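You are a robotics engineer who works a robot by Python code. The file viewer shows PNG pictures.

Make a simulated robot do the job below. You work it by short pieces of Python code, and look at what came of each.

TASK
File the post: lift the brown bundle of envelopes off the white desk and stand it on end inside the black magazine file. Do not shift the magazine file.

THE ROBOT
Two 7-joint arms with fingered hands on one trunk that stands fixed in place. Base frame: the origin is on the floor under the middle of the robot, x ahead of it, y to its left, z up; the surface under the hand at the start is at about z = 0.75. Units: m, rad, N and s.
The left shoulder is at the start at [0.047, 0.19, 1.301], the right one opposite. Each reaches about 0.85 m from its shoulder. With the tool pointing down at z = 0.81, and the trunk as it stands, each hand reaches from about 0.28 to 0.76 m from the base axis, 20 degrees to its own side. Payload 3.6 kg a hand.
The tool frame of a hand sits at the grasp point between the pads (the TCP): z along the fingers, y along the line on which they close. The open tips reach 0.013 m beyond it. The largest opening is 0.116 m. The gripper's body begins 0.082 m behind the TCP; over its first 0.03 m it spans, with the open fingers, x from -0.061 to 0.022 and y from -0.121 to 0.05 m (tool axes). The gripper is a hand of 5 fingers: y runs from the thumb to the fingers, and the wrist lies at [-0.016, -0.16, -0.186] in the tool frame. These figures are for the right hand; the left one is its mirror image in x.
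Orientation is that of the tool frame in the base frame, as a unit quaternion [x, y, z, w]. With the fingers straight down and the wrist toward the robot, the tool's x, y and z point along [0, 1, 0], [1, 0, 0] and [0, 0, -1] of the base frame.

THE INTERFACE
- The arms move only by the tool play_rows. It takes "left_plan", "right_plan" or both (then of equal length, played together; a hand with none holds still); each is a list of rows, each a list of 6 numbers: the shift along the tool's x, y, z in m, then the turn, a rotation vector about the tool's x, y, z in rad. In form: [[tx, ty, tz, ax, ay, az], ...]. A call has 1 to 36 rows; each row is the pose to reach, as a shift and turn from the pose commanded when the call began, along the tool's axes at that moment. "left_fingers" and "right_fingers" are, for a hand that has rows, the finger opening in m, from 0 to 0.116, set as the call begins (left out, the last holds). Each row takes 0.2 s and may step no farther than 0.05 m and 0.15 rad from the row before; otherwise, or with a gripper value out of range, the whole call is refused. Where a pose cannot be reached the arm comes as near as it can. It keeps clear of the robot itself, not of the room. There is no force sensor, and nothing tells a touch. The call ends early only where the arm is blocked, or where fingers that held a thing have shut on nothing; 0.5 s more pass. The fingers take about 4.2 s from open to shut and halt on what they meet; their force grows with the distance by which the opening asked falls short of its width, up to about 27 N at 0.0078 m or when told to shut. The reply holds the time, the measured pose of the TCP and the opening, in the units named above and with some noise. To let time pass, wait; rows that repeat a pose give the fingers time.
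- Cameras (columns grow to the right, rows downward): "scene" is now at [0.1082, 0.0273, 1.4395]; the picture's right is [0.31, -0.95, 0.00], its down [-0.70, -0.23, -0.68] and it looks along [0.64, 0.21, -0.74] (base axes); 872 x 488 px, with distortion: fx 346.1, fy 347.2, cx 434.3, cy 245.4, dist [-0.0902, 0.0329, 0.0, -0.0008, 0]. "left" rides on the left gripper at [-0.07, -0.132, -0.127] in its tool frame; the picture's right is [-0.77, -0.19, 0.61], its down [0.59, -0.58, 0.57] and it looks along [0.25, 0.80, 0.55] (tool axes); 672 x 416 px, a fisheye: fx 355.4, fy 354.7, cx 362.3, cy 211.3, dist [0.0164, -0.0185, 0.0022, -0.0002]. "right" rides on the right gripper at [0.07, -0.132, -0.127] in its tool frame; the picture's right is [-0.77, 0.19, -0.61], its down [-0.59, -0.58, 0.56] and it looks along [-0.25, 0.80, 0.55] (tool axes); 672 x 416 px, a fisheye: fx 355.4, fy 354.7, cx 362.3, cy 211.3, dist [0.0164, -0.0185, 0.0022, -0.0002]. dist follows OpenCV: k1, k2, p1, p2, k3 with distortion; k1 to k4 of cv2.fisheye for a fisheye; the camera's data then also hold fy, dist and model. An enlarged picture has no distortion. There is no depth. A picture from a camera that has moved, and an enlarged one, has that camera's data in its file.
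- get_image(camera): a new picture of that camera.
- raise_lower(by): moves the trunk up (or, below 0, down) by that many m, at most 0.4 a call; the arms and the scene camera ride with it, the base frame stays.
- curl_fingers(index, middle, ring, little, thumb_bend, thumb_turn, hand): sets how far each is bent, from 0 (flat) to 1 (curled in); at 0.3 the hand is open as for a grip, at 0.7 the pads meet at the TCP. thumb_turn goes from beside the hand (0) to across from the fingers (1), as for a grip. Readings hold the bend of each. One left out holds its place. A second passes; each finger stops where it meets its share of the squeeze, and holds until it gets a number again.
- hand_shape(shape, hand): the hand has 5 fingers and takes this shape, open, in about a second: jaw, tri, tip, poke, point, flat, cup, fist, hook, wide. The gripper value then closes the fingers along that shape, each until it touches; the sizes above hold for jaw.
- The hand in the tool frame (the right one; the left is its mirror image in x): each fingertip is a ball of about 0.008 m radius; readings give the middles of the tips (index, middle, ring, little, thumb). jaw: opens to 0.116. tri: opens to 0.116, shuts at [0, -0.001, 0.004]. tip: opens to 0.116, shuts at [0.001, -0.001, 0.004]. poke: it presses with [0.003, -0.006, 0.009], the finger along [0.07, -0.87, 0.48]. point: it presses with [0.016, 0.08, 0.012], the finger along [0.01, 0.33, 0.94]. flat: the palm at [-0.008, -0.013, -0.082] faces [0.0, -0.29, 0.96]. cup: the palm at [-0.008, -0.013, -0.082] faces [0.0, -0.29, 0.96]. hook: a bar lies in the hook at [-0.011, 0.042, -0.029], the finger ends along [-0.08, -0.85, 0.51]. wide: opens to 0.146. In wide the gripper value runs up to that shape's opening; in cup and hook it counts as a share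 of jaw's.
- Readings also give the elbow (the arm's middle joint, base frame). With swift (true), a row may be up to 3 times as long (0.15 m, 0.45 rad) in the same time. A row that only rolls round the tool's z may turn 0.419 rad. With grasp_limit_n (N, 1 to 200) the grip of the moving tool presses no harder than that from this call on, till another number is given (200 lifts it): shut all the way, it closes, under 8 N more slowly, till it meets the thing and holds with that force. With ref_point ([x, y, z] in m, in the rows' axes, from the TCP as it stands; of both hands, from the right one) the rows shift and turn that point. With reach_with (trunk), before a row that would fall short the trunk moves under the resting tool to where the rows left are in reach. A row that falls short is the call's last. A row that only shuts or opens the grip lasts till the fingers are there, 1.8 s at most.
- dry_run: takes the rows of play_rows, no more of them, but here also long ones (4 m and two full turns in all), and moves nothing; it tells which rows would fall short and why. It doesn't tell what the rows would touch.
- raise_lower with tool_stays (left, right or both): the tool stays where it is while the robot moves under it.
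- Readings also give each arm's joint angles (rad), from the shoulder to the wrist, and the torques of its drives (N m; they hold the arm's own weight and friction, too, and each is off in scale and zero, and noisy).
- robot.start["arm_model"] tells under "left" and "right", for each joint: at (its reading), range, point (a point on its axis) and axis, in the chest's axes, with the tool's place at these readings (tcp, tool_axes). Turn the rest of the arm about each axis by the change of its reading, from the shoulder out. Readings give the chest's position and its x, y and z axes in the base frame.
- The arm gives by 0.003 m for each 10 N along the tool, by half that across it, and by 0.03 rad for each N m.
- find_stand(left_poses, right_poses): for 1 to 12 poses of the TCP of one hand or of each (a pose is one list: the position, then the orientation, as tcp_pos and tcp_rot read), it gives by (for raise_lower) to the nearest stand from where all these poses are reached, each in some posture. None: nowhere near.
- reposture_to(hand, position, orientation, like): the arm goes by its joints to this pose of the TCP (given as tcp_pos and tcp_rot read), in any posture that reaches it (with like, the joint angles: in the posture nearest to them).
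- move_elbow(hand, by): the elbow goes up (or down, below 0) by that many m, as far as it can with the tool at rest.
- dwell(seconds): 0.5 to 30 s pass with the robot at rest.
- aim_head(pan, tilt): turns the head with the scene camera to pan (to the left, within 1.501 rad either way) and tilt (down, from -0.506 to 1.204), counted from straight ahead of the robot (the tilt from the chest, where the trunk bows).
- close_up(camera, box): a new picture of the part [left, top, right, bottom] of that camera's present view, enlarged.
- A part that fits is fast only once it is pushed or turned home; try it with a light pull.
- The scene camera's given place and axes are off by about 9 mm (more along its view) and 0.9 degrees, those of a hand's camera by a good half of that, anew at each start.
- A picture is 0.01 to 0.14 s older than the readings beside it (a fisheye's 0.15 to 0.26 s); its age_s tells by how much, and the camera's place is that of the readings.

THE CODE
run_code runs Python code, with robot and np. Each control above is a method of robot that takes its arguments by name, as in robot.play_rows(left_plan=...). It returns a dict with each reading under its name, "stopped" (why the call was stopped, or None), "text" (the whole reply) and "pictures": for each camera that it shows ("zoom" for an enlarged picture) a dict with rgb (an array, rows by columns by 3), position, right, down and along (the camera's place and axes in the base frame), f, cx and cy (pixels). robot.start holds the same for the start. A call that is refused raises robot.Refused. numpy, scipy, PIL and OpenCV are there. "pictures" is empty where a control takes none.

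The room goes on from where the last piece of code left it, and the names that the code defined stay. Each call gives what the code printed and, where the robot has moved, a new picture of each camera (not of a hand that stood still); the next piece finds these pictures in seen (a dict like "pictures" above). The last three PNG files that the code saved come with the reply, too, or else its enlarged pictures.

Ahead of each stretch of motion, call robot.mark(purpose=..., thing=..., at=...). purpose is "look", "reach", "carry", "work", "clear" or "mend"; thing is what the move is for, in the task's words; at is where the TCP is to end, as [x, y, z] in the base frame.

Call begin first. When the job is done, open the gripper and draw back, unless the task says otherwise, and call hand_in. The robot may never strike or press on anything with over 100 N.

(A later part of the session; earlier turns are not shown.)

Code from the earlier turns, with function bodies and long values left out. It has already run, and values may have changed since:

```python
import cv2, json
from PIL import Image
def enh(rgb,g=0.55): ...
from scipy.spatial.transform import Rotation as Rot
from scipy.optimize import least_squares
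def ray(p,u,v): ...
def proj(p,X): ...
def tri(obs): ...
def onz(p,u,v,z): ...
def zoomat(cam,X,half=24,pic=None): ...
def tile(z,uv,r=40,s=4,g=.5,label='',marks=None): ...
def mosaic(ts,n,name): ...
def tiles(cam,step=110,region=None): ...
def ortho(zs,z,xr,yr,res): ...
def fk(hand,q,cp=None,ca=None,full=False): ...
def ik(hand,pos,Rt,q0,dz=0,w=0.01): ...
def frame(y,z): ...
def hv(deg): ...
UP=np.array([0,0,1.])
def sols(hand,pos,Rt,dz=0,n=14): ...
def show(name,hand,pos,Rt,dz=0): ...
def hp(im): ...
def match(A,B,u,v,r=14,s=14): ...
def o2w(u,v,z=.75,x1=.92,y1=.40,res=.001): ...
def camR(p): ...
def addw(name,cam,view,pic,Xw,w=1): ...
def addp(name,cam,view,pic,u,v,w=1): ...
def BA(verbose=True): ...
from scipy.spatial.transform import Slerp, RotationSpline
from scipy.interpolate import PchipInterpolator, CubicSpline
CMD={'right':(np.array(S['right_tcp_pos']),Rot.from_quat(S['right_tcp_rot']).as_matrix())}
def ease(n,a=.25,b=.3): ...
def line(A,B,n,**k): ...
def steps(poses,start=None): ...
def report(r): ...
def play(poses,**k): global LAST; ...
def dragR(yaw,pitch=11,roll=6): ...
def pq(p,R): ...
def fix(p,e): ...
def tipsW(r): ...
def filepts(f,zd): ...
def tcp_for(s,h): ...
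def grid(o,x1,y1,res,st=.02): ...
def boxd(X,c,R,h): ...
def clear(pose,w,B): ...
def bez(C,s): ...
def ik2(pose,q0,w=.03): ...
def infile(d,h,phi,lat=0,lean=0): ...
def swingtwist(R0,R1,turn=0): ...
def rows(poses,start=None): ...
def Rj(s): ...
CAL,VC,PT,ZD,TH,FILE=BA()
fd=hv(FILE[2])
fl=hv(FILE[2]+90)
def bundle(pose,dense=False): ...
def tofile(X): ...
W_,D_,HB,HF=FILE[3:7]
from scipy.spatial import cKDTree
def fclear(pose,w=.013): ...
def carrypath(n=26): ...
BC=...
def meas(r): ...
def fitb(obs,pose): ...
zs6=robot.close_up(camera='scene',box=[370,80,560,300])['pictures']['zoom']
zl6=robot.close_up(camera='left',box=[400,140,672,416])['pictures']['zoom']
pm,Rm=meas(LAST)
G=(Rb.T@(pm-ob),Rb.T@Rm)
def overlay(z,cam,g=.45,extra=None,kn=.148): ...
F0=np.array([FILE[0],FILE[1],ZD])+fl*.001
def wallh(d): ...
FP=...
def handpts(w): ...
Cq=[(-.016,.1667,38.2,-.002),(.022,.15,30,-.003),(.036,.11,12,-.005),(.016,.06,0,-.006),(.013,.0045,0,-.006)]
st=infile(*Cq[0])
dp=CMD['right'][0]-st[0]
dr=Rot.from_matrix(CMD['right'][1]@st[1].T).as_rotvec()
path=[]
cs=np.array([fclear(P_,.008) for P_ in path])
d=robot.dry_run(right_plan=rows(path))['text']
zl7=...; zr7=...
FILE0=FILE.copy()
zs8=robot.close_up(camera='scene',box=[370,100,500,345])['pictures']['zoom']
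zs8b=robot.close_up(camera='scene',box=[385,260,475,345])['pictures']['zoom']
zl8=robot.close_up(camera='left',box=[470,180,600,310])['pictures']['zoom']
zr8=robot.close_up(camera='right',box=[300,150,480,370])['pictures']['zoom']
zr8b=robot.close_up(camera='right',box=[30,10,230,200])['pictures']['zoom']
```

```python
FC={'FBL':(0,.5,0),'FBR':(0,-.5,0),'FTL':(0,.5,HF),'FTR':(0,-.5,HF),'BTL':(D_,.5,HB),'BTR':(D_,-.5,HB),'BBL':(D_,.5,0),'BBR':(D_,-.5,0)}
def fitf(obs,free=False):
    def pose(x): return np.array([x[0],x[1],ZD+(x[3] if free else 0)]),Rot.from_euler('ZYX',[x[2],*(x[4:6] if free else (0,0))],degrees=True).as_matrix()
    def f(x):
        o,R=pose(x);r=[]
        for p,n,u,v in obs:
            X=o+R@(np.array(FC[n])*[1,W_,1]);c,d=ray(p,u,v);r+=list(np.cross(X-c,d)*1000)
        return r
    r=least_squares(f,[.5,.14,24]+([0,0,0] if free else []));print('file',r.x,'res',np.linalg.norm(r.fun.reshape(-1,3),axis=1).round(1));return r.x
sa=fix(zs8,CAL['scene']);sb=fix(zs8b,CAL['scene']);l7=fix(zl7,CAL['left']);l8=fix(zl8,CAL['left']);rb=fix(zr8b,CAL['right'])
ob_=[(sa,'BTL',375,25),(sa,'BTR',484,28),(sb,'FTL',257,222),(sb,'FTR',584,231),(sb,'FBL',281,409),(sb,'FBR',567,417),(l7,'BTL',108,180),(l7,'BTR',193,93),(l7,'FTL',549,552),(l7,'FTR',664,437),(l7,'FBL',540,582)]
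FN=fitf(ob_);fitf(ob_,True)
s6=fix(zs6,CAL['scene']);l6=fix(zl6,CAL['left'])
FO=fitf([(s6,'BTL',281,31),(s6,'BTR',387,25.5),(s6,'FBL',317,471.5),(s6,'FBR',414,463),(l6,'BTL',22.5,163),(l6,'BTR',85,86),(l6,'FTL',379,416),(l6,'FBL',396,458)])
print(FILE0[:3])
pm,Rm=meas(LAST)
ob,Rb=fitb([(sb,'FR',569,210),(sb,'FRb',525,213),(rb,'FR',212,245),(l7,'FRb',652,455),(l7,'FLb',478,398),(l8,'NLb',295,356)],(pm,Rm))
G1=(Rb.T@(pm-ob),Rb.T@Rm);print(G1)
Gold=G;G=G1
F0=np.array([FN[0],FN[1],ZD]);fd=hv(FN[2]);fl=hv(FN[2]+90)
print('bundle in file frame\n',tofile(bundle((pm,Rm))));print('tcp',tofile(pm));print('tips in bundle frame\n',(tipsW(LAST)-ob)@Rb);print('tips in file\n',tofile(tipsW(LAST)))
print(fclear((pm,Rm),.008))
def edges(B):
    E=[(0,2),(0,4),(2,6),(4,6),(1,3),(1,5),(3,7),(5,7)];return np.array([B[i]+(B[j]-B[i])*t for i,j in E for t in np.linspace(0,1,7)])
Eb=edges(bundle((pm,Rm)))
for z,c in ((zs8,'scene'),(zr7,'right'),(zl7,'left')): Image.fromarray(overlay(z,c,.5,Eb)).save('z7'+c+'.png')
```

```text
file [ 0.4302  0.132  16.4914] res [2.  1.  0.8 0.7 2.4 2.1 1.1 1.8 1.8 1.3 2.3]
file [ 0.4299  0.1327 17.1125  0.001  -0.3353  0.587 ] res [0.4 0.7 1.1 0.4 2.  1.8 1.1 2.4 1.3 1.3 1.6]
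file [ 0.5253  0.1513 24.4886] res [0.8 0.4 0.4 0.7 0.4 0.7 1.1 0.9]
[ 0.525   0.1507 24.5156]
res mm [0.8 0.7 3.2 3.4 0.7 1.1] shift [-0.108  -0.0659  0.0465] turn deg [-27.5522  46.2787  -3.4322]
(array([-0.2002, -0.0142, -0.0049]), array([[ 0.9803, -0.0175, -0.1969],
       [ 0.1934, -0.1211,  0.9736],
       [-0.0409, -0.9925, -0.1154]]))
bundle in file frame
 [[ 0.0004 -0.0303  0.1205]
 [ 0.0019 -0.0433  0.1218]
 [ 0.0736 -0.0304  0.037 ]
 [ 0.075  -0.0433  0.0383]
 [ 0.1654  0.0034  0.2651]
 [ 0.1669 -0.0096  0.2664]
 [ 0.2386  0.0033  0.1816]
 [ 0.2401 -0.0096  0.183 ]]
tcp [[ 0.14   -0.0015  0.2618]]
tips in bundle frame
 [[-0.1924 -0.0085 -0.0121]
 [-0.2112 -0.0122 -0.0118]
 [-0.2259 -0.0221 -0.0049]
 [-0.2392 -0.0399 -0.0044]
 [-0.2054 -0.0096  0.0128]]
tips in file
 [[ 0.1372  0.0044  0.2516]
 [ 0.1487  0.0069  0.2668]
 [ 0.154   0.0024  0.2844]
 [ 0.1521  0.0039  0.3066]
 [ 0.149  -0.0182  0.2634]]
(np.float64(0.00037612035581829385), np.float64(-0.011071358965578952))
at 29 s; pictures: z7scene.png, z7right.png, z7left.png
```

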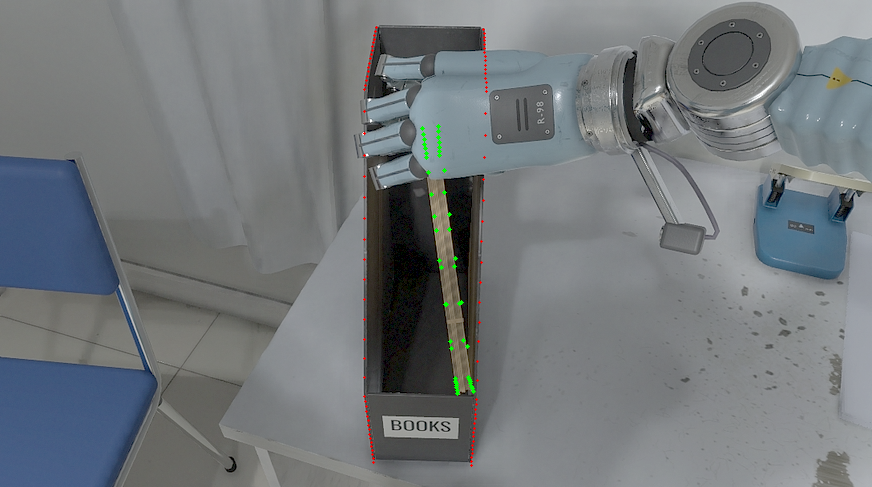

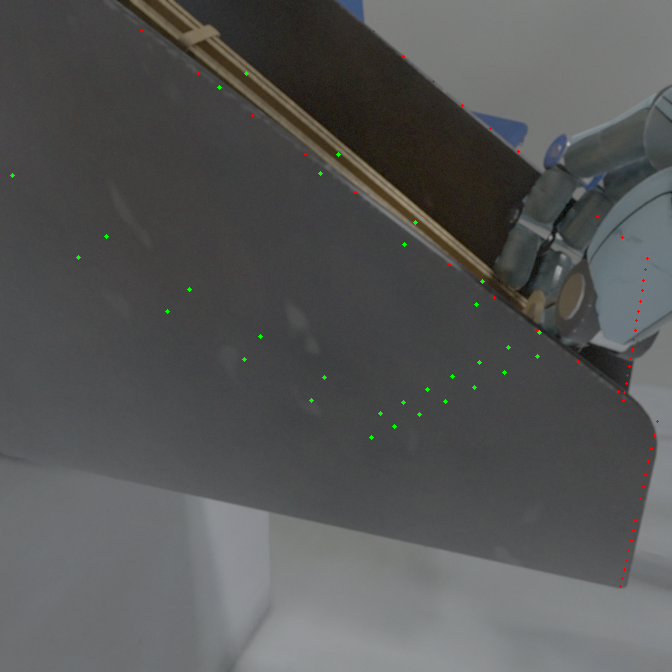

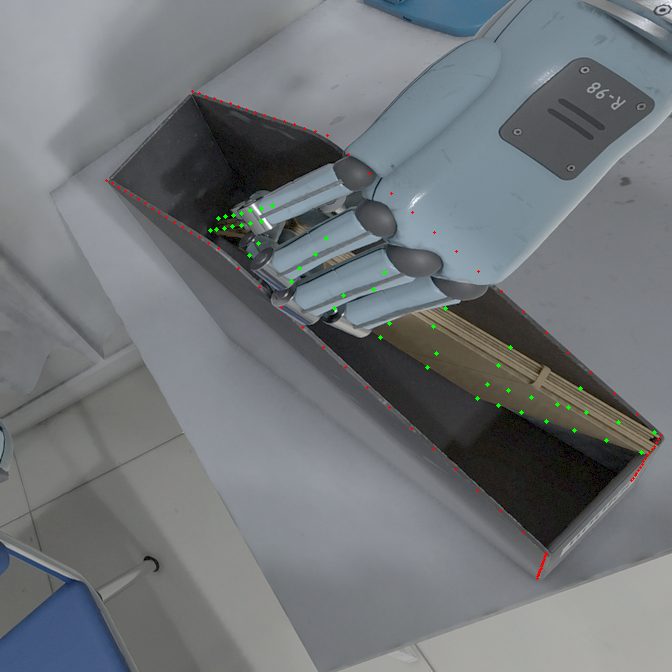

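```python
def avgzoom(cam,box,n=6):
    zs=[robot.close_up(camera=cam,box=box)['pictures']['zoom'] for _ in range(n)]
    z=dict(zs[0]);z['rgb']=np.mean([q['rgb'] for q in zs],0).round().astype(np.uint8);return z
zl9=avgzoom('left',[560,260,672,372]);zl9b=avgzoom('left',[515,220,615,320]);zs9=avgzoom('scene',[400,120,470,230])
mosaic([enh(zl9['rgb'],.4),enh(zl9b['rgb'],.4)],2,'a.png');Image.fromarray(enh(zs9['rgb'],.4)).save('b.png')
zr9=avgzoom('right',[300,225,410,335]);Image.fromarray(enh(zr9['rgb'],.4)).save('c.png')
```

```text
at 29 s; pictures: a.png, b.png, c.png
```

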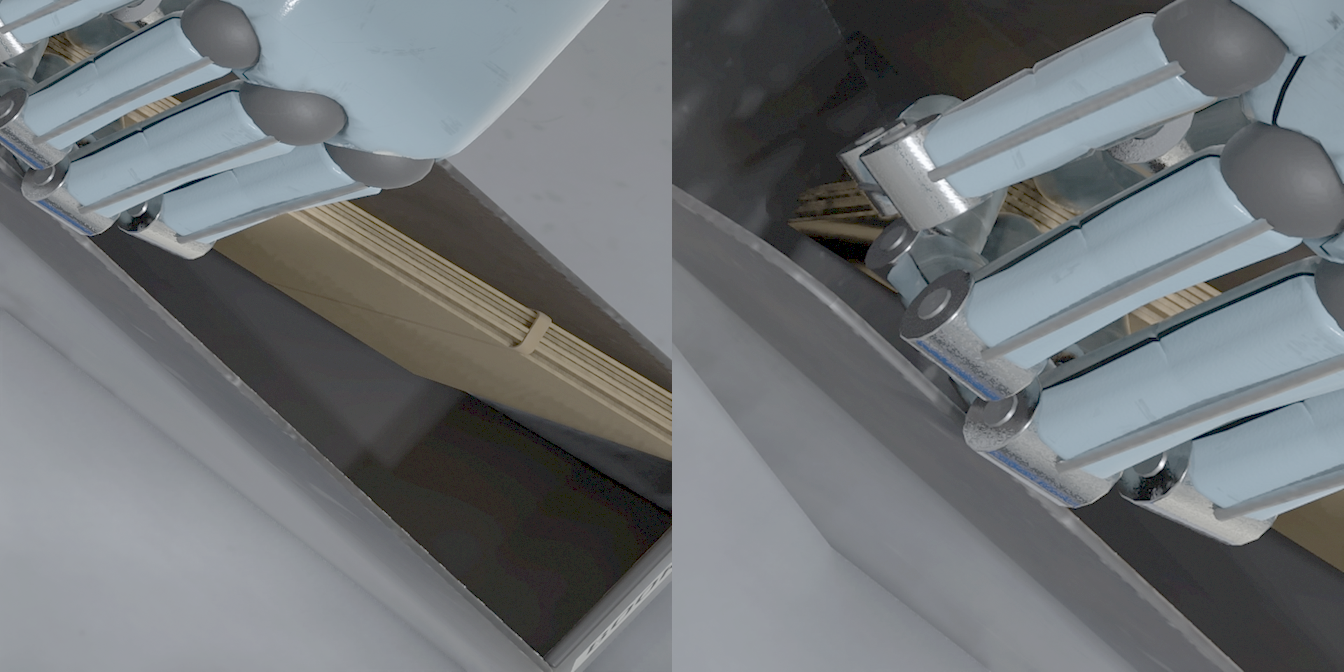

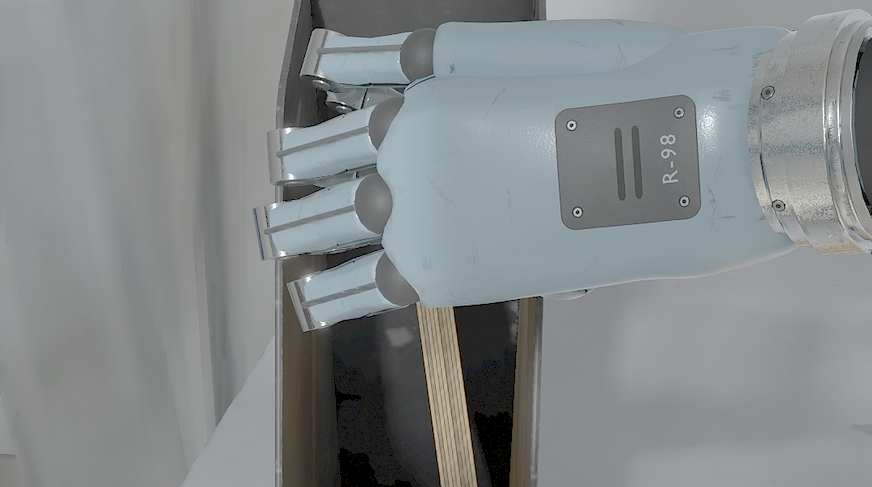

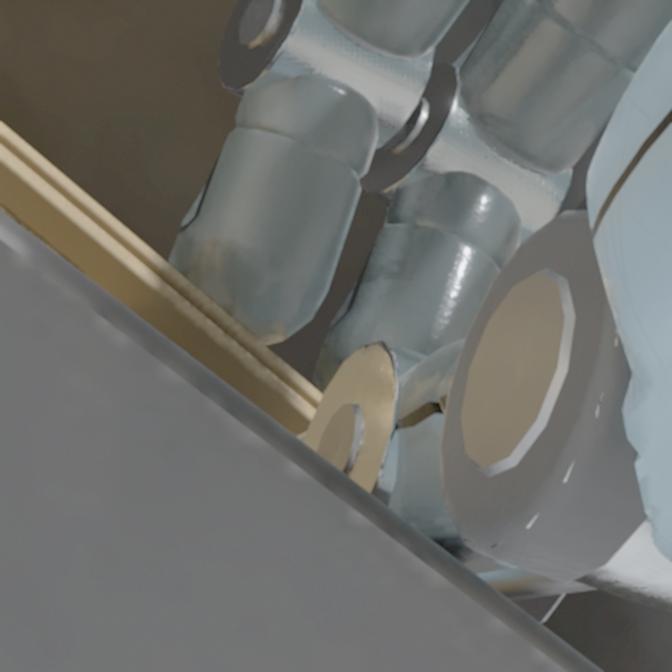

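```python
def fitb2(obs,lines,o,Rb):
    def f(x):
        R=Rot.from_rotvec(x[3:]).as_matrix()@Rb;r=[];W=lambda n:o+x[:3]+R@(np.array(BC[n])*[1,1,TH/2])
        for p,n,u,v in obs:
            c,d=ray(p,u,v);r+=list(np.cross(W(n)-c,d)*1000)
        for p,n,m,u,v in lines:
            c,d=ray(p,u,v);k=np.cross(W(m)-W(n),d);r.append((W(n)-c)@k/np.linalg.norm(k)*1000)
        return r
    r=least_squares(f,np.zeros(6));k=3*len(obs)
    print('res',np.linalg.norm(r.fun[:k].reshape(-1,3),axis=1).round(1),r.fun[k:].round(1))
    return o+r.x[:3],Rot.from_rotvec(r.x[3:]).as_matrix()@Rb
l9=fix(zl9,CAL['left']);l9b=fix(zl9b,CAL['left']);s9=fix(zs9,CAL['scene']);r9=fix(zr9,CAL['right'])
ob,Rb=fitb2([(sb,'FR',569,210),(sb,'FRb',525,213),(rb,'FR',212,245),(l7,'FRb',652,455),(l9,'FLb',415,374),(l9b,'NLb',117,222)],
 [(s9,'FRb','NRb',418,310),(s9,'FR','NR',454,310),(s9,'FRb','NRb',440,485),(s9,'FR','NR',476,485),(r9,'FRb','NRb',0,120),(r9,'FRb','NRb',320,392),(l9,'FRb','NRb',287,213),(l9,'FR','NR',346,202),(l9,'FLb','NLb',213,250),(l9b,'FRb','NRb',457,316),(l9b,'FR','NR',535,282)],ob,Rb)
G=(Rb.T@(pm-ob),Rb.T@Rm);print(G)
print('bundle in file frame\n',tofile(bundle((pm,Rm))));print('tips in bundle frame\n',(tipsW(LAST)-ob)@Rb)
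Eb=edges(bundle((pm,Rm)))
for z,c in ((zr7,'right'),(zl7,'left')): Image.fromarray(overlay(z,c,.5,Eb)).save('z7'+c+'.png')
```

```text
res [0.6 1.1 4.1 2.6 0.7 2.2] [ 0.6  0.7 -0.3 -0.2 -0.5 -0.7 -0.4 -0.4 -0.6 -1.   0.5]
(array([-0.2008, -0.0088, -0.003 ]), array([[ 0.9839, -0.0283, -0.1766],
       [ 0.1719, -0.1224,  0.9775],
       [-0.0493, -0.9921, -0.1156]]))
bundle in file frame
 [[-0.0005 -0.0302  0.121 ]
 [ 0.001  -0.0431  0.1224]
 [ 0.0744 -0.03    0.0392]
 [ 0.076  -0.043   0.0406]
 [ 0.161   0.0053  0.2691]
 [ 0.1626 -0.0076  0.2705]
 [ 0.236   0.0055  0.1872]
 [ 0.2376 -0.0075  0.1886]]
tips in bundle frame
 [[-0.1928 -0.0032 -0.0103]
 [-0.2117 -0.0066 -0.0098]
 [-0.2266 -0.0161 -0.0028]
 [-0.2403 -0.0337 -0.0022]
 [-0.2057 -0.004   0.0147]]
at 29 s; pictures: z7right.png, z7left.png
```

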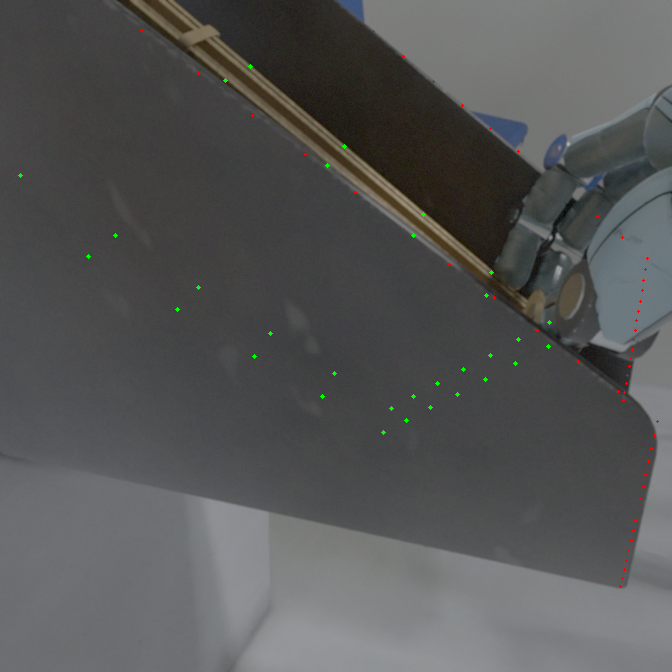

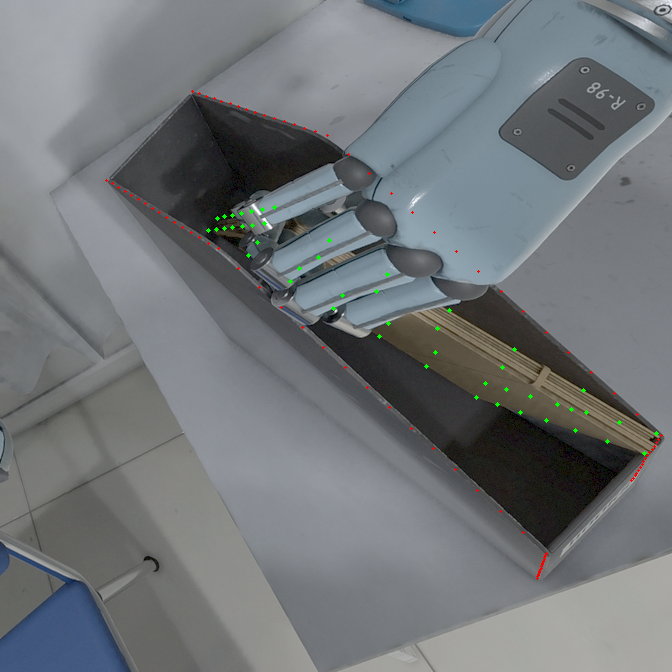

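```python
FN=np.array([.4301,.1323,16.8]);F0=np.array([FN[0],FN[1],ZD]);fd=hv(FN[2]);fl=hv(FN[2]+90)
def bpose(P_):
    Rb_=P_[1]@G[1].T;return P_[0]-Rb_@G[0],Rb_
def frombp(o,Rb_): return (o+Rb_@G[0],Rb_@G[1])
def fw(d,lat,h): return F0+fd*d+fl*lat+UP*h
o0,R0=bpose(CMD['right']);print(tofile(o0))
K2=infile(.026,.120,-26,-.02,-3);o2,R2=bpose(K2);print(tofile(bundle(K2)))
sl=Slerp([0,1],Rot.from_matrix([R0,R2]))
path=[frombp(bez([o0,o0+UP*.008+fd*.002+fl*.003,o2+UP*.008-fd*.006,o2],s),sl(min(s,1)).as_matrix()) for s in ease(10,.35,.35)]
K3=infile(.022,.003+.111*np.sin(np.radians(18)),-18,-.010);K4=infile(.022-.111*(1-np.cos(np.radians(18))),.003,0,-.010)
for P_ in path+line(K2,K3,5)+[K4]: print(tofile(P_[0])[0].round(3),np.round(fclear(P_,.008),4),tofile(bundle(P_))[[0,2,6]].round(3).tolist())
print(steps(path));print(robot.dry_run(right_plan=rows(path+[K3,K4]))['text'])
```

```text
[[ 0.     -0.0369  0.1217]]
[[ 0.026  -0.0135  0.1197]
 [ 0.026  -0.0265  0.1203]
 [ 0.1258 -0.016   0.0711]
 [ 0.1258 -0.0291  0.0718]
 [ 0.1233 -0.003   0.3189]
 [ 0.1233 -0.0161  0.3196]
 [ 0.2231 -0.0056  0.2703]
 [ 0.2231 -0.0186  0.271 ]]
[ 0.139 -0.003  0.264] [ 0.0005 -0.0111] [[-0.0, -0.03, 0.122], [0.075, -0.03, 0.041], [0.236, 0.003, 0.191]]
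[ 0.135 -0.004  0.27 ] [ 0.0014 -0.0078] [[0.001, -0.029, 0.123], [0.079, -0.029, 0.045], [0.235, 0.003, 0.2]]
[ 0.131 -0.004  0.278] [ 0.0036 -0.0036] [[0.003, -0.027, 0.125], [0.085, -0.027, 0.05], [0.234, 0.002, 0.212]]
[ 0.128 -0.004  0.286] [0.0062 0.0013] [[0.007, -0.024, 0.126], [0.092, -0.025, 0.055], [0.233, 0.001, 0.225]]
[ 0.124 -0.004  0.292] [0.009  0.0063] [[0.011, -0.021, 0.126], [0.1, -0.022, 0.06], [0.232, 0.001, 0.237]]
[ 0.12  -0.004  0.297] [0.0117 0.01  ] [[0.016, -0.018, 0.126], [0.108, -0.019, 0.064], [0.231, 0.0, 0.247]]
[ 0.116 -0.004  0.3  ] [0.0137 0.0136] [[0.02, -0.015, 0.124], [0.115, -0.017, 0.067], [0.229, -0.001, 0.257]]
[ 0.111 -0.006  0.303] [0.0146 0.016 ] [[0.023, -0.014, 0.122], [0.121, -0.016, 0.069], [0.227, -0.003, 0.264]]
[ 0.108 -0.007  0.304] [0.0147 0.0175] [[0.025, -0.013, 0.12], [0.125, -0.016, 0.071], [0.224, -0.005, 0.269]]
[ 0.106 -0.007  0.304] [0.0146 0.018 ] [[0.026, -0.013, 0.12], [0.126, -0.016, 0.071], [0.223, -0.006, 0.27]]
[ 0.102 -0.007  0.294] [0.0164 0.0161] [[0.025, -0.012, 0.108], [0.126, -0.014, 0.061], [0.22, -0.005, 0.263]]
[ 0.094 -0.007  0.276] [0.0195 0.013 ] [[0.024, -0.01, 0.087], [0.127, -0.011, 0.044], [0.213, -0.005, 0.249]]
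[ 0.087 -0.007  0.257] [0.0204 0.0096] [[0.023, -0.007, 0.067], [0.127, -0.008, 0.027], [0.206, -0.004, 0.234]]
[ 0.079 -0.007  0.24 ] [0.0195 0.0062] [[0.022, -0.005, 0.047], [0.127, -0.005, 0.011], [0.199, -0.004, 0.221]]
[ 0.076 -0.007  0.231] [0.019  0.0048] [[0.022, -0.003, 0.037], [0.128, -0.003, 0.003], [0.196, -0.003, 0.214]]
[ 0.008 -0.007  0.204] [0.0136 0.0346] [[0.017, -0.003, 0.003], [0.128, -0.003, 0.003], [0.128, -0.003, 0.225]]
(np.float64(0.008902440954467936), 0.0527615455312572)
every row is in reach
right fingertips at the last pose, as now bent (base frame): [[0.442, 0.135, 0.94], [0.439, 0.133, 0.959], [0.432, 0.125, 0.974], [0.416, 0.119, 0.988], [0.448, 0.112, 0.953]]
at 29 s; pictures: scene
```

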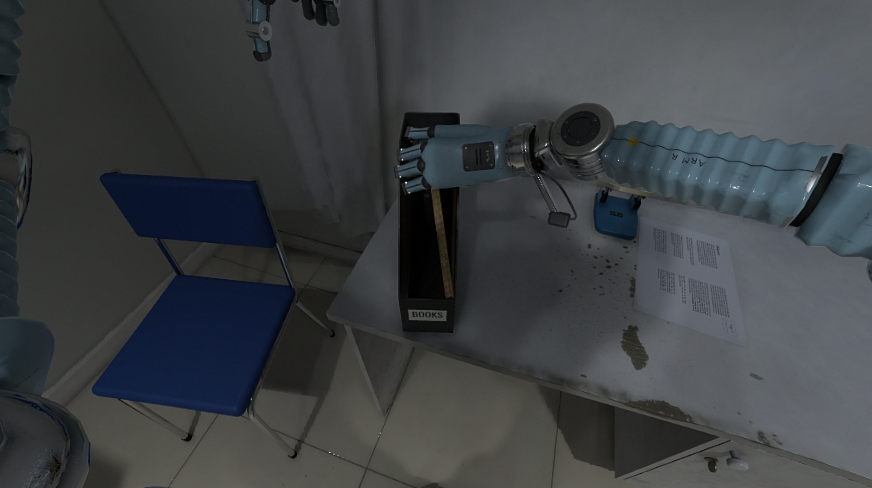

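```python
def look(tag=''):
    global ZS,ZR,ZL
    ZS=robot.close_up(camera='scene',box=[370,85,500,345])['pictures']['zoom']
    ZR=robot.close_up(camera='right',box=[20,10,430,416])['pictures']['zoom']
    ZL=robot.close_up(camera='left',box=[400,140,672,416])['pictures']['zoom']
    Eb=edges(bundle(meas(LAST))) if tag!='nob' else None
    for z,c in ((ZS,'scene'),(ZR,'right'),(ZL,'left')): Image.fromarray(overlay(z,c,.5,Eb)).save('v_'+c+'.png')
robot.mark(purpose='mend',thing='brown bundle of envelopes',at=[float(v) for v in K4[0]])
r=play(path);look()
```

```text
stopped None t 31.1 pos [0.5331, 0.1549, 1.0476] err [-0.0007 -0.001  -0.0036] roterr [-0.0072  0.0019 -0.0028]
  right_gripper_width 0.0055
  right_bend [0.72, 0.72, 0.71, 0.71, 0.65, 1.0]
  right_fingertips [[0.0082, -0.0001, 0.0026], [-0.0097, -0.0003, 0.0037], [-0.0268, 0.005, -0.001], [-0.0441, 0.0069, -0.0158], [0.0009, -0.0093, 0.0021]]
  right_joint angles [1.466, 0.838, -1.52, 1.892, -0.873, -0.164, 1.021]
  right_joint torques [11.34, 6.59, 11.21, 1.47, -0.26, -1.67, 0.04]
  right_elbow [0.3501, -0.3256, 1.1955]
  chest position [0.0269, 0.0015, 1.1936]
at 31 s; pictures: scene, right, v_scene.png, v_right.png, v_left.png
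```

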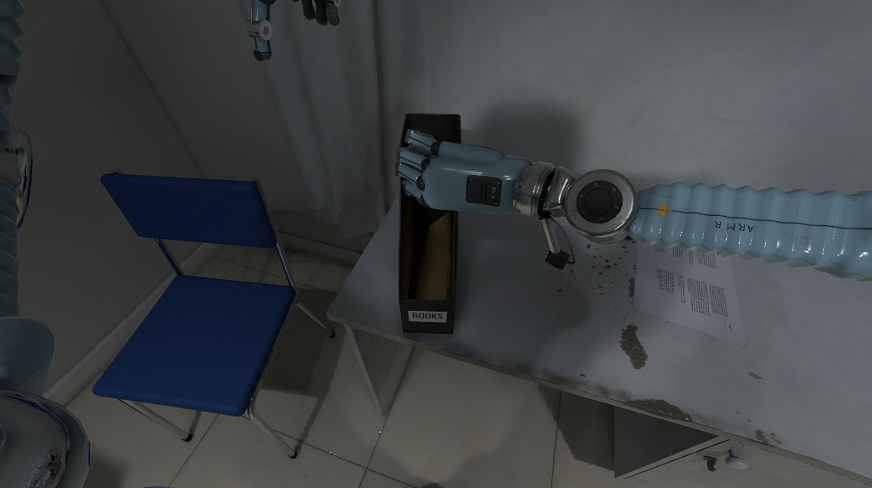

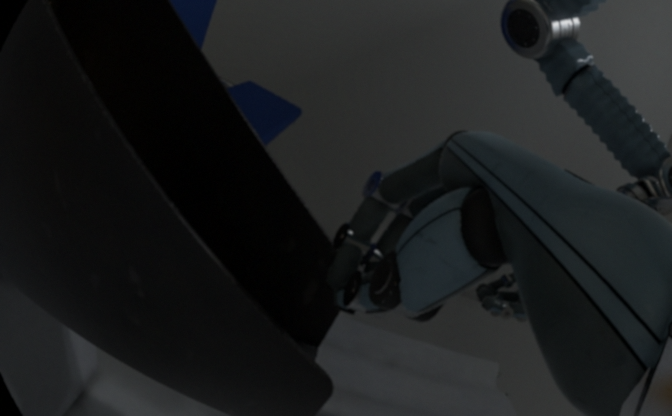

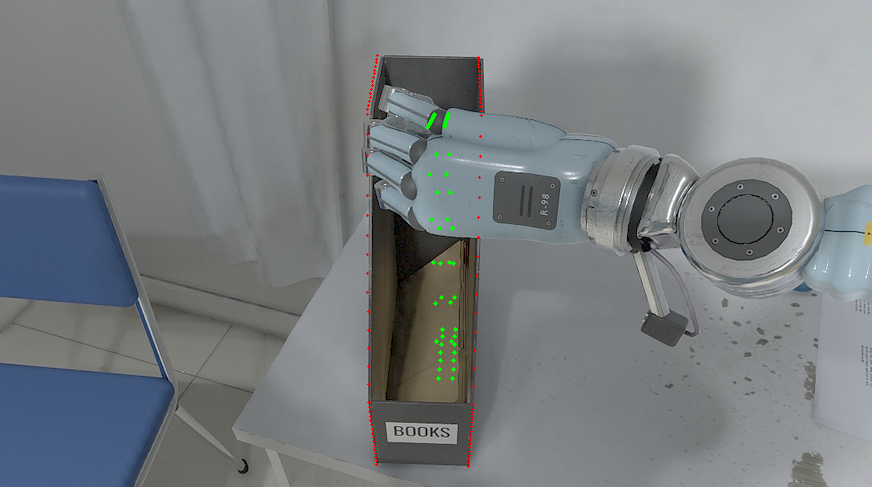

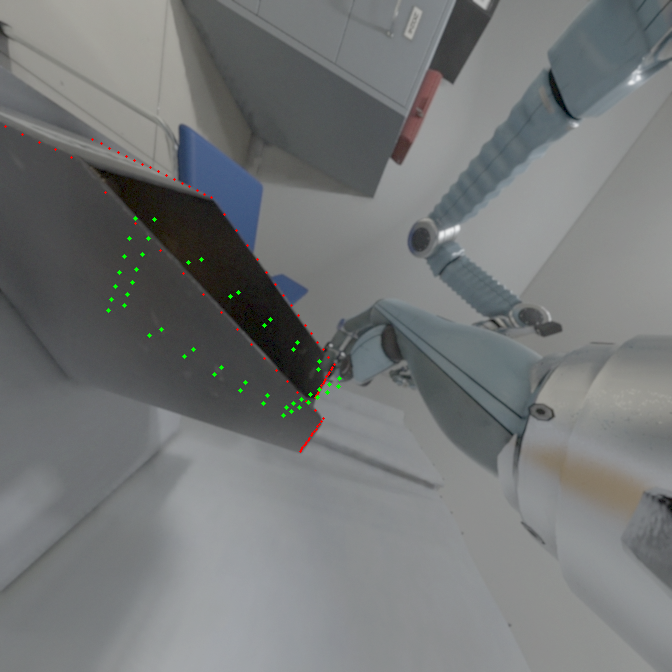

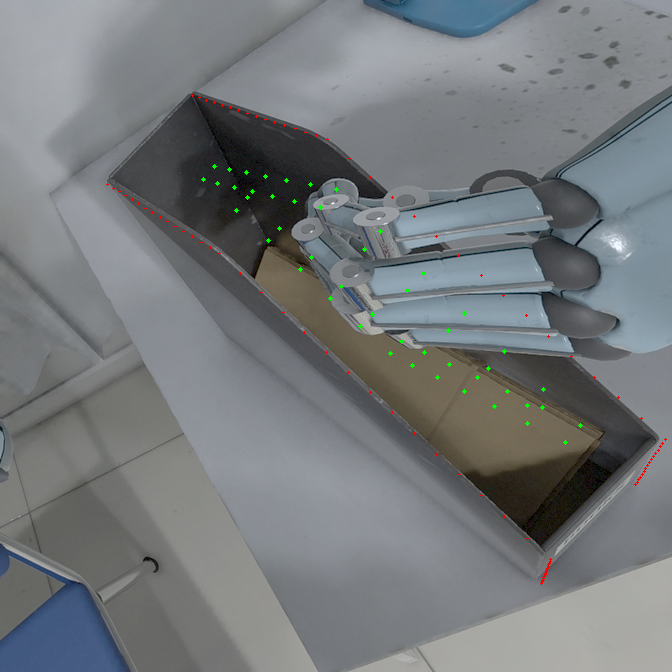

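```python
za=avgzoom('left',[560,262,672,374],8);zb=avgzoom('left',[500,215,612,327],8);zc=avgzoom('scene',[385,200,475,340],8)
mosaic([enh(za['rgb'],.4),enh(zb['rgb'],.4)],2,'a.png');Image.fromarray(cv2.resize(enh(zc['rgb'],.4)[:,286:586],None,fx=2,fy=2,interpolation=cv2.INTER_CUBIC)).save('b.png')
zd=avgzoom('left',[572,255,672,385],8);ze=avgzoom('left',[540,240,672,400],8);mosaic([enh(zd['rgb'],.4),enh(ze['rgb'],.4)],2,'c.png')
```

```text
at 31 s; pictures: a.png, b.png, c.png
```

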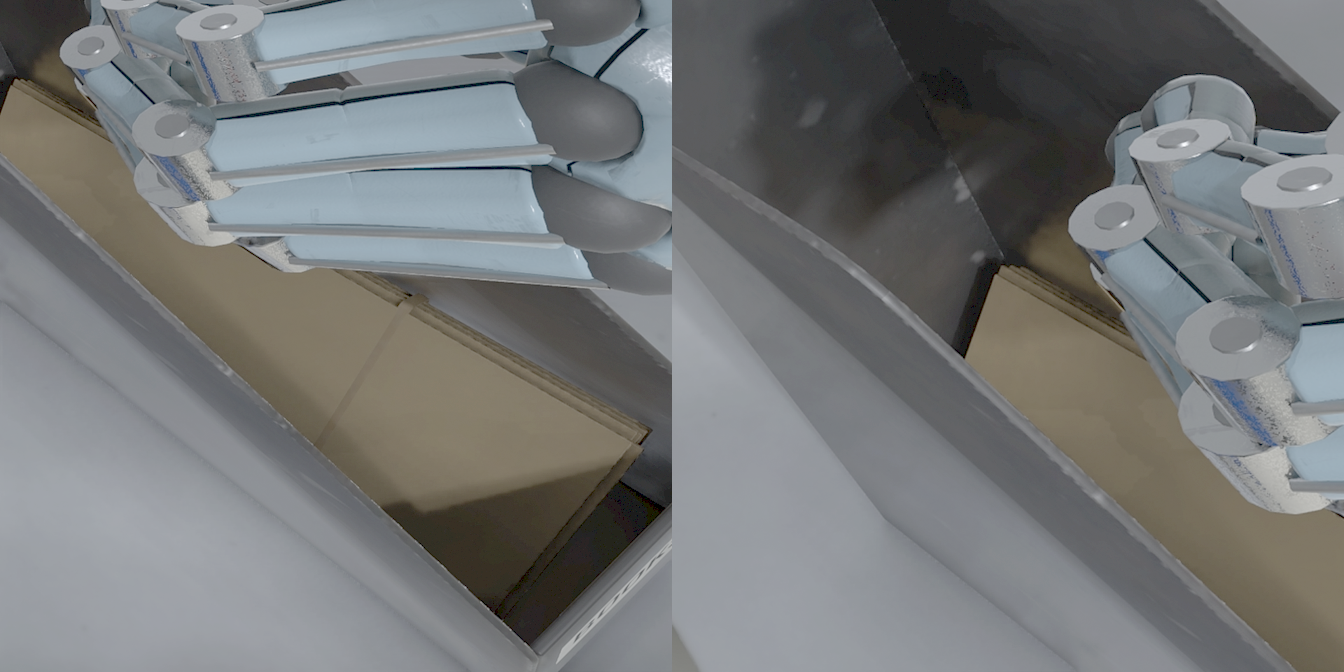

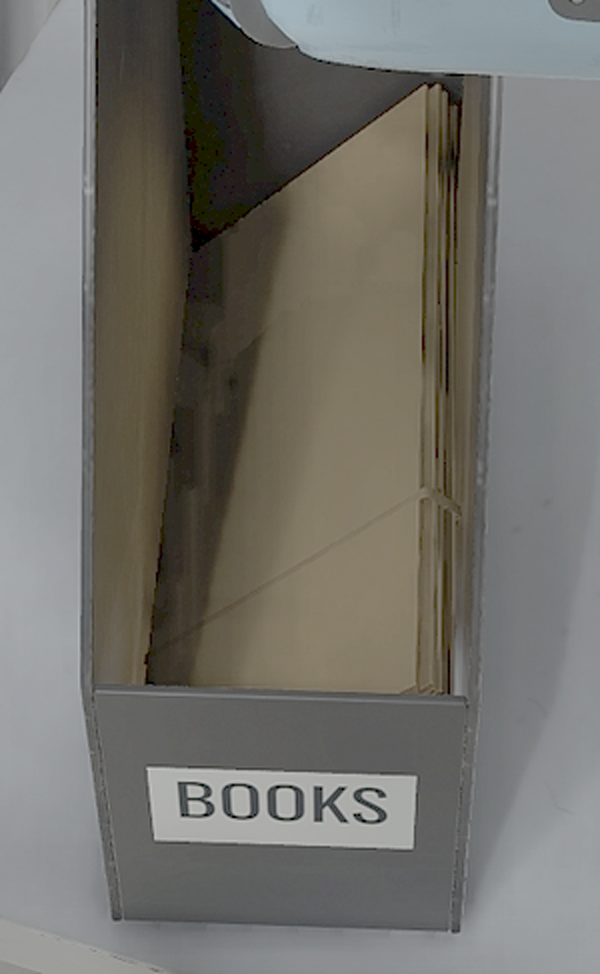

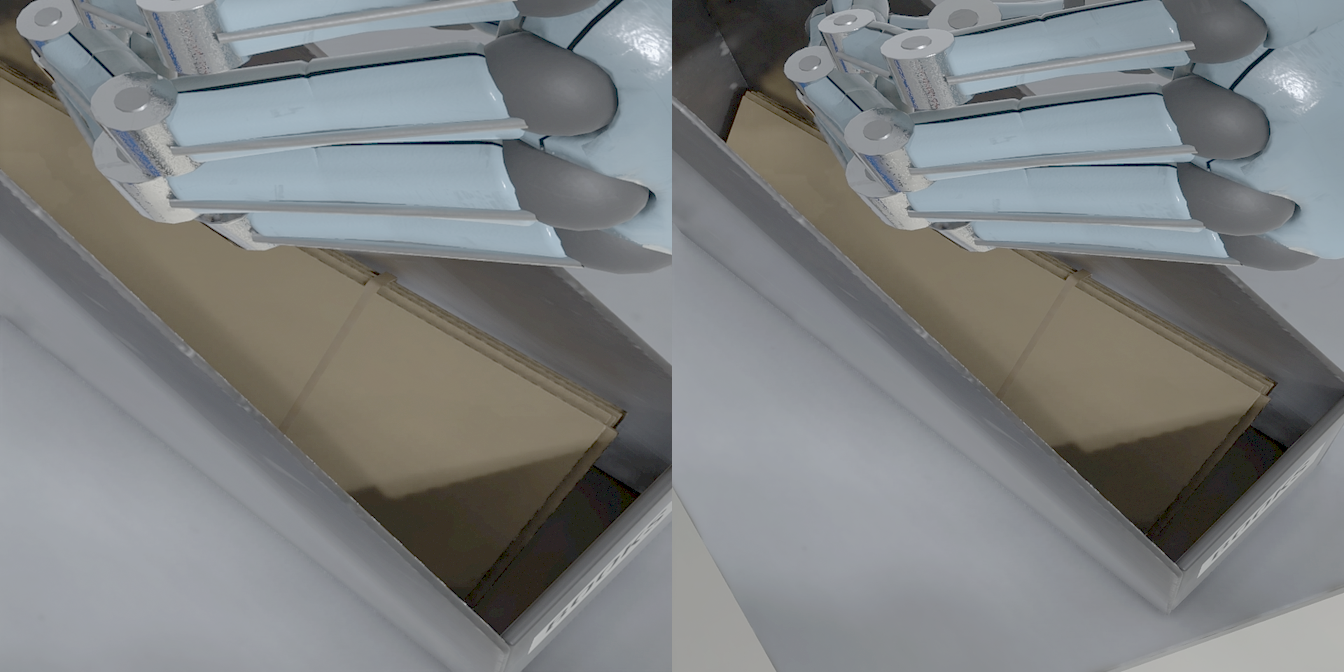

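```python
sc_=fix(zc,CAL['scene']);la=fix(za,CAL['left']);lb=fix(zb,CAL['left']);le=fix(ze,CAL['left']);sS=fix(ZS,CAL['scene']);lL=fix(ZL,CAL['left'])
cc=lambda u,v:(286+(u+.5)/2-.5,(v+.5)/2-.5)
FN=fitf([(sc_,'FBL',*cc(111,920)),(sc_,'FBR',*cc(461,933)),(sc_,'FTL',*cc(82,692)),(sc_,'FTR',*cc(479,704)),(sS,'BTL',381,55),(sS,'BTR',483,58),(lL,'BTL',108,182),(lL,'BTR',191,93),(lL,'FTL',543,553),(lL,'FTR',659,438),(le,'FBL',498,612)])
F0=np.array([FN[0],FN[1],ZD]);fd=hv(FN[2]);fl=hv(FN[2]+90)
al=np.radians(44);Lx=fl*np.sin(al)-UP*np.cos(al);Rb=np.stack([-fd,Lx,np.cross(-fd,Lx)],1);ob=fw(.02,-.039,.087)
ob,Rb=fitb2([(sc_,'NRb',*cc(427,85)),(lb,'NRb',329,265),(la,'FRb',632,441),(sc_,'NLb',*cc(192,251)),(sc_,'FRb',*cc(417,686)),(la,'FR',651,428)],
  [(la,'FRb','FLb',497,608),(sc_,'FLb','NLb',*cc(148,650)),(sc_,'FR','NR',*cc(456,400))],ob,Rb)
def bcorners(ob,Rb): return {k:ob+Rb@(np.array(v)*[1,1,TH/2]) for k,v in BC.items()}
for k,v in bcorners(ob,Rb).items(): print(k,tofile(v)[0])
print('protruding',tofile(tri([(la,642,451),(sc_,*cc(433,684))])[0]))
for nm,uv in (('rim inner',cc(280,690)),('rim outer',cc(280,698)),('L inner',cc(96,686)),('R inner',cc(468,698))): print(nm,tofile(onz(sc_,*uv,ZD+HF)))
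print('rim inner',tofile(onz(la,600,575,ZD+HF)))
```

```text
file [ 0.4311  0.1323 16.179 ] res [0.8 1.4 1.5 1.8 0.8 2.2 1.2 2.1 1.6 1.6 1.2]
res [1.  2.2 0.5 0.6 0.8 0.5] [-0.6 -0.2 -0.2]
FR [ 0.018  -0.0428  0.082 ]
FL [0.0192 0.0341 0.0041]
NR [ 0.238  -0.0444  0.0837]
NL [0.2392 0.0324 0.0058]
FRb [ 0.018  -0.0334  0.0912]
FLb [0.0192 0.0434 0.0133]
NRb [ 0.238  -0.0351  0.0929]
NLb [0.2392 0.0418 0.015 ]
protruding [[ 0.0168 -0.0348  0.0905]]
rim inner [[ 0.0004 -0.0002  0.1129]]
rim outer [[-0.0019 -0.0003  0.1129]]
L inner [[-0.      0.0435  0.1129]]
R inner [[-0.0004 -0.0447  0.1129]]
rim inner [[0.0037 0.0145 0.1129]]
at 31 s; pictures: none, as the robot has not moved
```

```python
import time
def sim(traj,T,mup,muw,fs,start=None,dt=4e-4,rf=.008,m=.15):
    # own rough model: box in the slot, finger as a capsule, file slides along its depth with friction fs
    n=len(mup);hs=np.array([.111,.0555,.0065]);I=m/3*np.array([hs[1]**2+hs[2]**2,hs[0]**2+hs[2]**2,hs[0]**2+hs[1]**2])
    Cn=np.array([[i,j,k] for i in(-1,1) for j in(-1,1) for k in(-1,1)])*hs
    al=np.radians(45.0);Lx=np.array([0,np.sin(al),-np.cos(al)]);R=np.tile(np.stack([[-1,0,0],Lx,np.cross([-1,0,0],Lx)],1),(n,1,1)).astype(float)
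    p=np.tile([.1325,0,.0469],(n,1));v=np.zeros((n,3));w=np.zeros((n,3));xf=np.zeros(n);vf=np.zeros(n)
    N=np.array([[0,0,1],[0,1,0],[0,-1,0],[1,0,0],[-1,0,0]],float);off=np.array([.003,-.044,-.044,.003,-.245])
    k=4000.;c=4.;S_=np.zeros((n,8,5,3));Sf=np.zeros((n,3));ts=np.linspace(0,.09,61);log=[];prev=traj(0);mx=np.zeros(n)
    for it in range(int(T/dt)):
        t=it*dt;r=np.einsum('nij,kj->nki',R,Cn);X=p[:,None]+r;X[...,0]-=xf[:,None];V=v[:,None]+np.cross(w[:,None],r);V[...,0]-=vf[:,None]
        pen=off-X@N.T;pen[...,3]*=(X[...,2]<.113);act=pen>0;vn=V@N.T
        fn=np.maximum(0,k*pen-c*vn)*act;Vt=V[:,:,None]-vn[...,None]*N
        S_=(S_+Vt*dt)*act[...,None];ft=-k*S_-c*.3*Vt;nf=np.linalg.norm(ft,axis=-1)+1e-12;s=np.minimum(1,muw[:,None,None]*fn/nf);ft*=s[...,None];S_*=s[...,None]
        Fc=(fn[...,None]*N+ft).sum(2);F=Fc.sum(1);M=np.cross(r,Fc).sum(1);Ff=-F[:,0].copy()
        tip,dr=traj(t);Q=tip-ts[:,None]*dr;Qv=(Q-(prev[0]-ts[:,None]*prev[1]))/dt;prev=(tip,dr)
        q=np.einsum('nji,nkj->nki',R,Q[None]-p[:,None]);ds=np.linalg.norm(q-np.clip(q,-hs,hs),axis=-1)
        wt=np.exp(-(ds-ds.min(1,keepdims=True))/1e-4);wt/=wt.sum(1,keepdims=True);q=(q*wt[...,None]).sum(1);qv=wt@Qv
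        cp=np.clip(q,-hs,hs);e=cp-q;d_=np.linalg.norm(e,axis=1)+1e-9;nn=np.einsum('nij,nj->ni',R,e/d_[:,None]);rc=np.einsum('nij,nj->ni',R,cp)
        vr=v+np.cross(w,rc)-qv;vn=(vr*nn).sum(1);a_=d_<rf;f=np.maximum(0,1500*(rf-d_)-3*vn)*a_;vt=vr-vn[:,None]*nn
        Sf=(Sf-nn*(Sf*nn).sum(1)[:,None]+vt*dt)*a_[:,None];ft=-1500*Sf-1.5*vt;s=np.minimum(1,mup*f/(np.linalg.norm(ft,axis=1)+1e-12));ft*=s[:,None];Sf*=s[:,None]
        Fg=f[:,None]*nn+ft;F+=Fg;M+=np.cross(rc,Fg);F[:,2]-=m*9.81;mx=np.maximum(mx,np.linalg.norm(Fg,axis=1))
        v+=F/m*dt;wb=np.einsum('nji,nj->ni',R,w);wb+=(np.einsum('nji,nj->ni',R,M)-np.cross(wb,I*wb))/I*dt;w=np.einsum('nij,nj->ni',R,wb)
        p+=v*dt;R=Rot.from_rotvec(w*dt).as_matrix()@R
        vf+=Ff/.3*dt;vf=np.sign(vf)*np.maximum(0,np.abs(vf)-fs/.3*dt);xf+=vf*dt
        if it%int(.4/dt)==0 or it==int(T/dt)-1: log.append((t,np.degrees(np.arcsin(R[:,2,0])),xf.copy(),X.copy()))
    return log,mx
def mk(keys):
    K=np.array(keys,float);f=PchipInterpolator(K[:,0],K[:,1:]);tt=np.arange(0,K[-1,0]+2,4e-4);Y=f(np.minimum(tt,K[-1,0]))
    def traj(t):
        d,la_,h,al,ext=Y[int(round(t/4e-4))];dr=np.array([np.sin(np.radians(al)),0,-np.cos(np.radians(al))]);return np.array([d,la_,h])+ext*dr,dr
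    return traj
mup=np.array([.8,.8,1.2,1.2,1.2,.8,1.2,1.0]);muw=np.array([.3,.5,.3,.5,.7,.4,.4,.4]);fs=np.array([1.1,1.9,1.1,1.9,2.6,.9,.9,3.])
for lat in (-.026,-.018):
    t0=time.time()
    # time, point of the finger axis beside the lower end edge (d,lat,h), finger slant, length of finger beyond that point
    h0=.039-lat
    keys=[(0,.012,lat,h0,0,.008),(.4,.019,lat,h0,2,.008),(1.2,.024,lat,h0+.035,15,.008),(1.8,.029,lat,h0+.06,45,.008),(2.4,.034,lat,h0+.08,70,.01),(3.2,.062,lat+.01,h0+.115,70,.012),(4.0,.11,0,.195,70,.012),(4.8,.15,.008,.2,70,.012)]
    log,mx=sim(mk(keys),5.6,mup,muw,fs)
    print('lat',lat,time.time()-t0,mx.round(1))
    for t,th,xf,X in log: print('%.1f'%t,th.round(0),(xf*1000).round(0))
    print(log[-1][3][3].round(3).tolist())
```

```text
lat -0.026 8.791843175888062 [ 1.5  3.   1.8  3.2  5.2  1.4 35.8  4.1]
0.0 [0. 0. 0. 0. 0. 0. 0. 0.] [0. 0. 0. 0. 0. 0. 0. 0.]
0.4 [0. 0. 0. 0. 0. 0. 0. 0.] [3. 3. 3. 3. 2. 5. 5. 2.]
0.8 [0. 3. 3. 3. 3. 0. 3. 3.] [7. 6. 7. 6. 6. 7. 8. 6.]
1.2 [0. 9. 9. 9. 9. 0. 9. 9.] [ 9. 10. 11. 10.  9.  9. 11.  9.]
1.6 [ 0. 14. 14. 14. 14.  0. 13. 14.] [ 9. 13. 15. 14. 13.  9. 16. 12.]
2.0 [ 0. 18. 18. 18. 18.  0. 18. 18.] [ 9. 14. 18. 17. 14.  9. 19. 12.]
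2.4 [ 0. 22. 22. 22. 22.  0. 22. 22.] [ 9. 14. 21. 20. 14.  9. 22. 12.]
2.8 [ 0. 27. 28. 27. 27.  0. 27. 28.] [ 9. 18. 26. 23. 18.  9. 28. 12.]
3.2 [ 0. 31. 32. 31. 31.  0. 32. 32.] [ 9. 30. 38. 35. 29.  9. 40. 23.]
3.6 [ 0. 33. 34. 33. 33.  0. 33. 34.] [ 9. 49. 58. 55. 49.  9. 60. 42.]
4.0 [ 0. 34. 35. 34. 34.  0. 34. 35.] [ 9. 70. 81. 76. 70.  9. 82. 62.]
4.4 [ 0. 35. 36. 35. 35.  0. 35. 36.] [  9.  76.  99.  94.  88.   9. 101.  62.]
4.8 [ 0. 34. 36. 35. 35.  0. 35. 29.] [  9.  76. 107.  95.  94.   9. 118.  60.]
5.2 [  0.  34.  36.  35.  35.   0. -70.   0.] [  9.  76. 107.  95.  94.   9. 110.  61.]
5.6 [  0.  34.  36.  35.  35.   0. -87.   0.] [  9.  76. 107.  95.  94.   9. 112.  61.]
[[0.245, -0.029, 0.094], [0.241, -0.042, 0.094], [0.184, -0.013, 0.003], [0.18, -0.026, 0.003], [0.072, 0.028, 0.221], [0.069, 0.016, 0.221], [0.011, 0.044, 0.13], [0.007, 0.032, 0.13]]
lat -0.018 7.730165243148804 [ 1.6 26.8  2.1  3.5  5.7  1.4  2.  22.8]
0.0 [0. 0. 0. 0. 0. 0. 0. 0.] [0. 0. 0. 0. 0. 0. 0. 0.]
0.4 [0. 0. 0. 0. 0. 0. 0. 0.] [3. 3. 3. 3. 2. 5. 5. 2.]
0.8 [0. 3. 3. 3. 3. 0. 3. 3.] [7. 7. 8. 7. 6. 7. 8. 6.]
1.2 [0. 9. 9. 9. 9. 0. 9. 9.] [ 9. 11. 12. 11. 10.  9. 12. 10.]
1.6 [ 0. 14. 14. 14. 14.  0. 13. 14.] [ 9. 15. 17. 16. 15.  9. 18. 14.]
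2.0 [ 0. 18. 18. 18. 18.  0. 18. 18.] [ 9. 18. 21. 20. 16.  9. 22. 15.]
2.4 [ 0. 22. 23. 22. 22.  0. 22. 22.] [ 9. 18. 24. 23. 16.  9. 25. 15.]
2.8 [ 0. 27. 28. 27. 27.  0. 27. 27.] [ 9. 24. 30. 28. 23.  9. 32. 18.]
3.2 [ 0. 31. 32. 31. 31.  0. 31. 32.] [ 9. 36. 43. 40. 35.  9. 45. 30.]
3.6 [ 0. 35. 36. 35. 35.  0. 35. 36.] [ 9. 51. 60. 57. 51.  9. 62. 45.]
4.0 [ 0. 37. 39. 38. 38.  0. 38. 38.] [ 9. 53. 79. 70. 70.  9. 81. 45.]
4.4 [ 0. 37. 40. 39. 39.  0. 39. 38.] [  9.  53.  98.  75.  81.   9. 100.  45.]
4.8 [ 0. 31. 40. 39. 39.  0. 39. 30.] [  9.  48. 115.  75.  81.   9. 117.  38.]
5.2 [ 0. -0. 40. 39. 39.  0. 39. 67.] [  9.  -1. 116.  75.  81.   9. 118. -11.]
5.6 [  0. -85.  40.  39.  39.   0.  39.  16.] [  9. -20. 116.  75.  81.   9. 118.  -9.]
[[0.245, -0.031, 0.088], [0.242, -0.044, 0.09], [0.175, -0.021, 0.003], [0.172, -0.034, 0.004], [0.085, 0.034, 0.227], [0.081, 0.022, 0.229], [0.015, 0.044, 0.141], [0.011, 0.032, 0.143]]
at 31 s; pictures: none, as the robot has not moved
```

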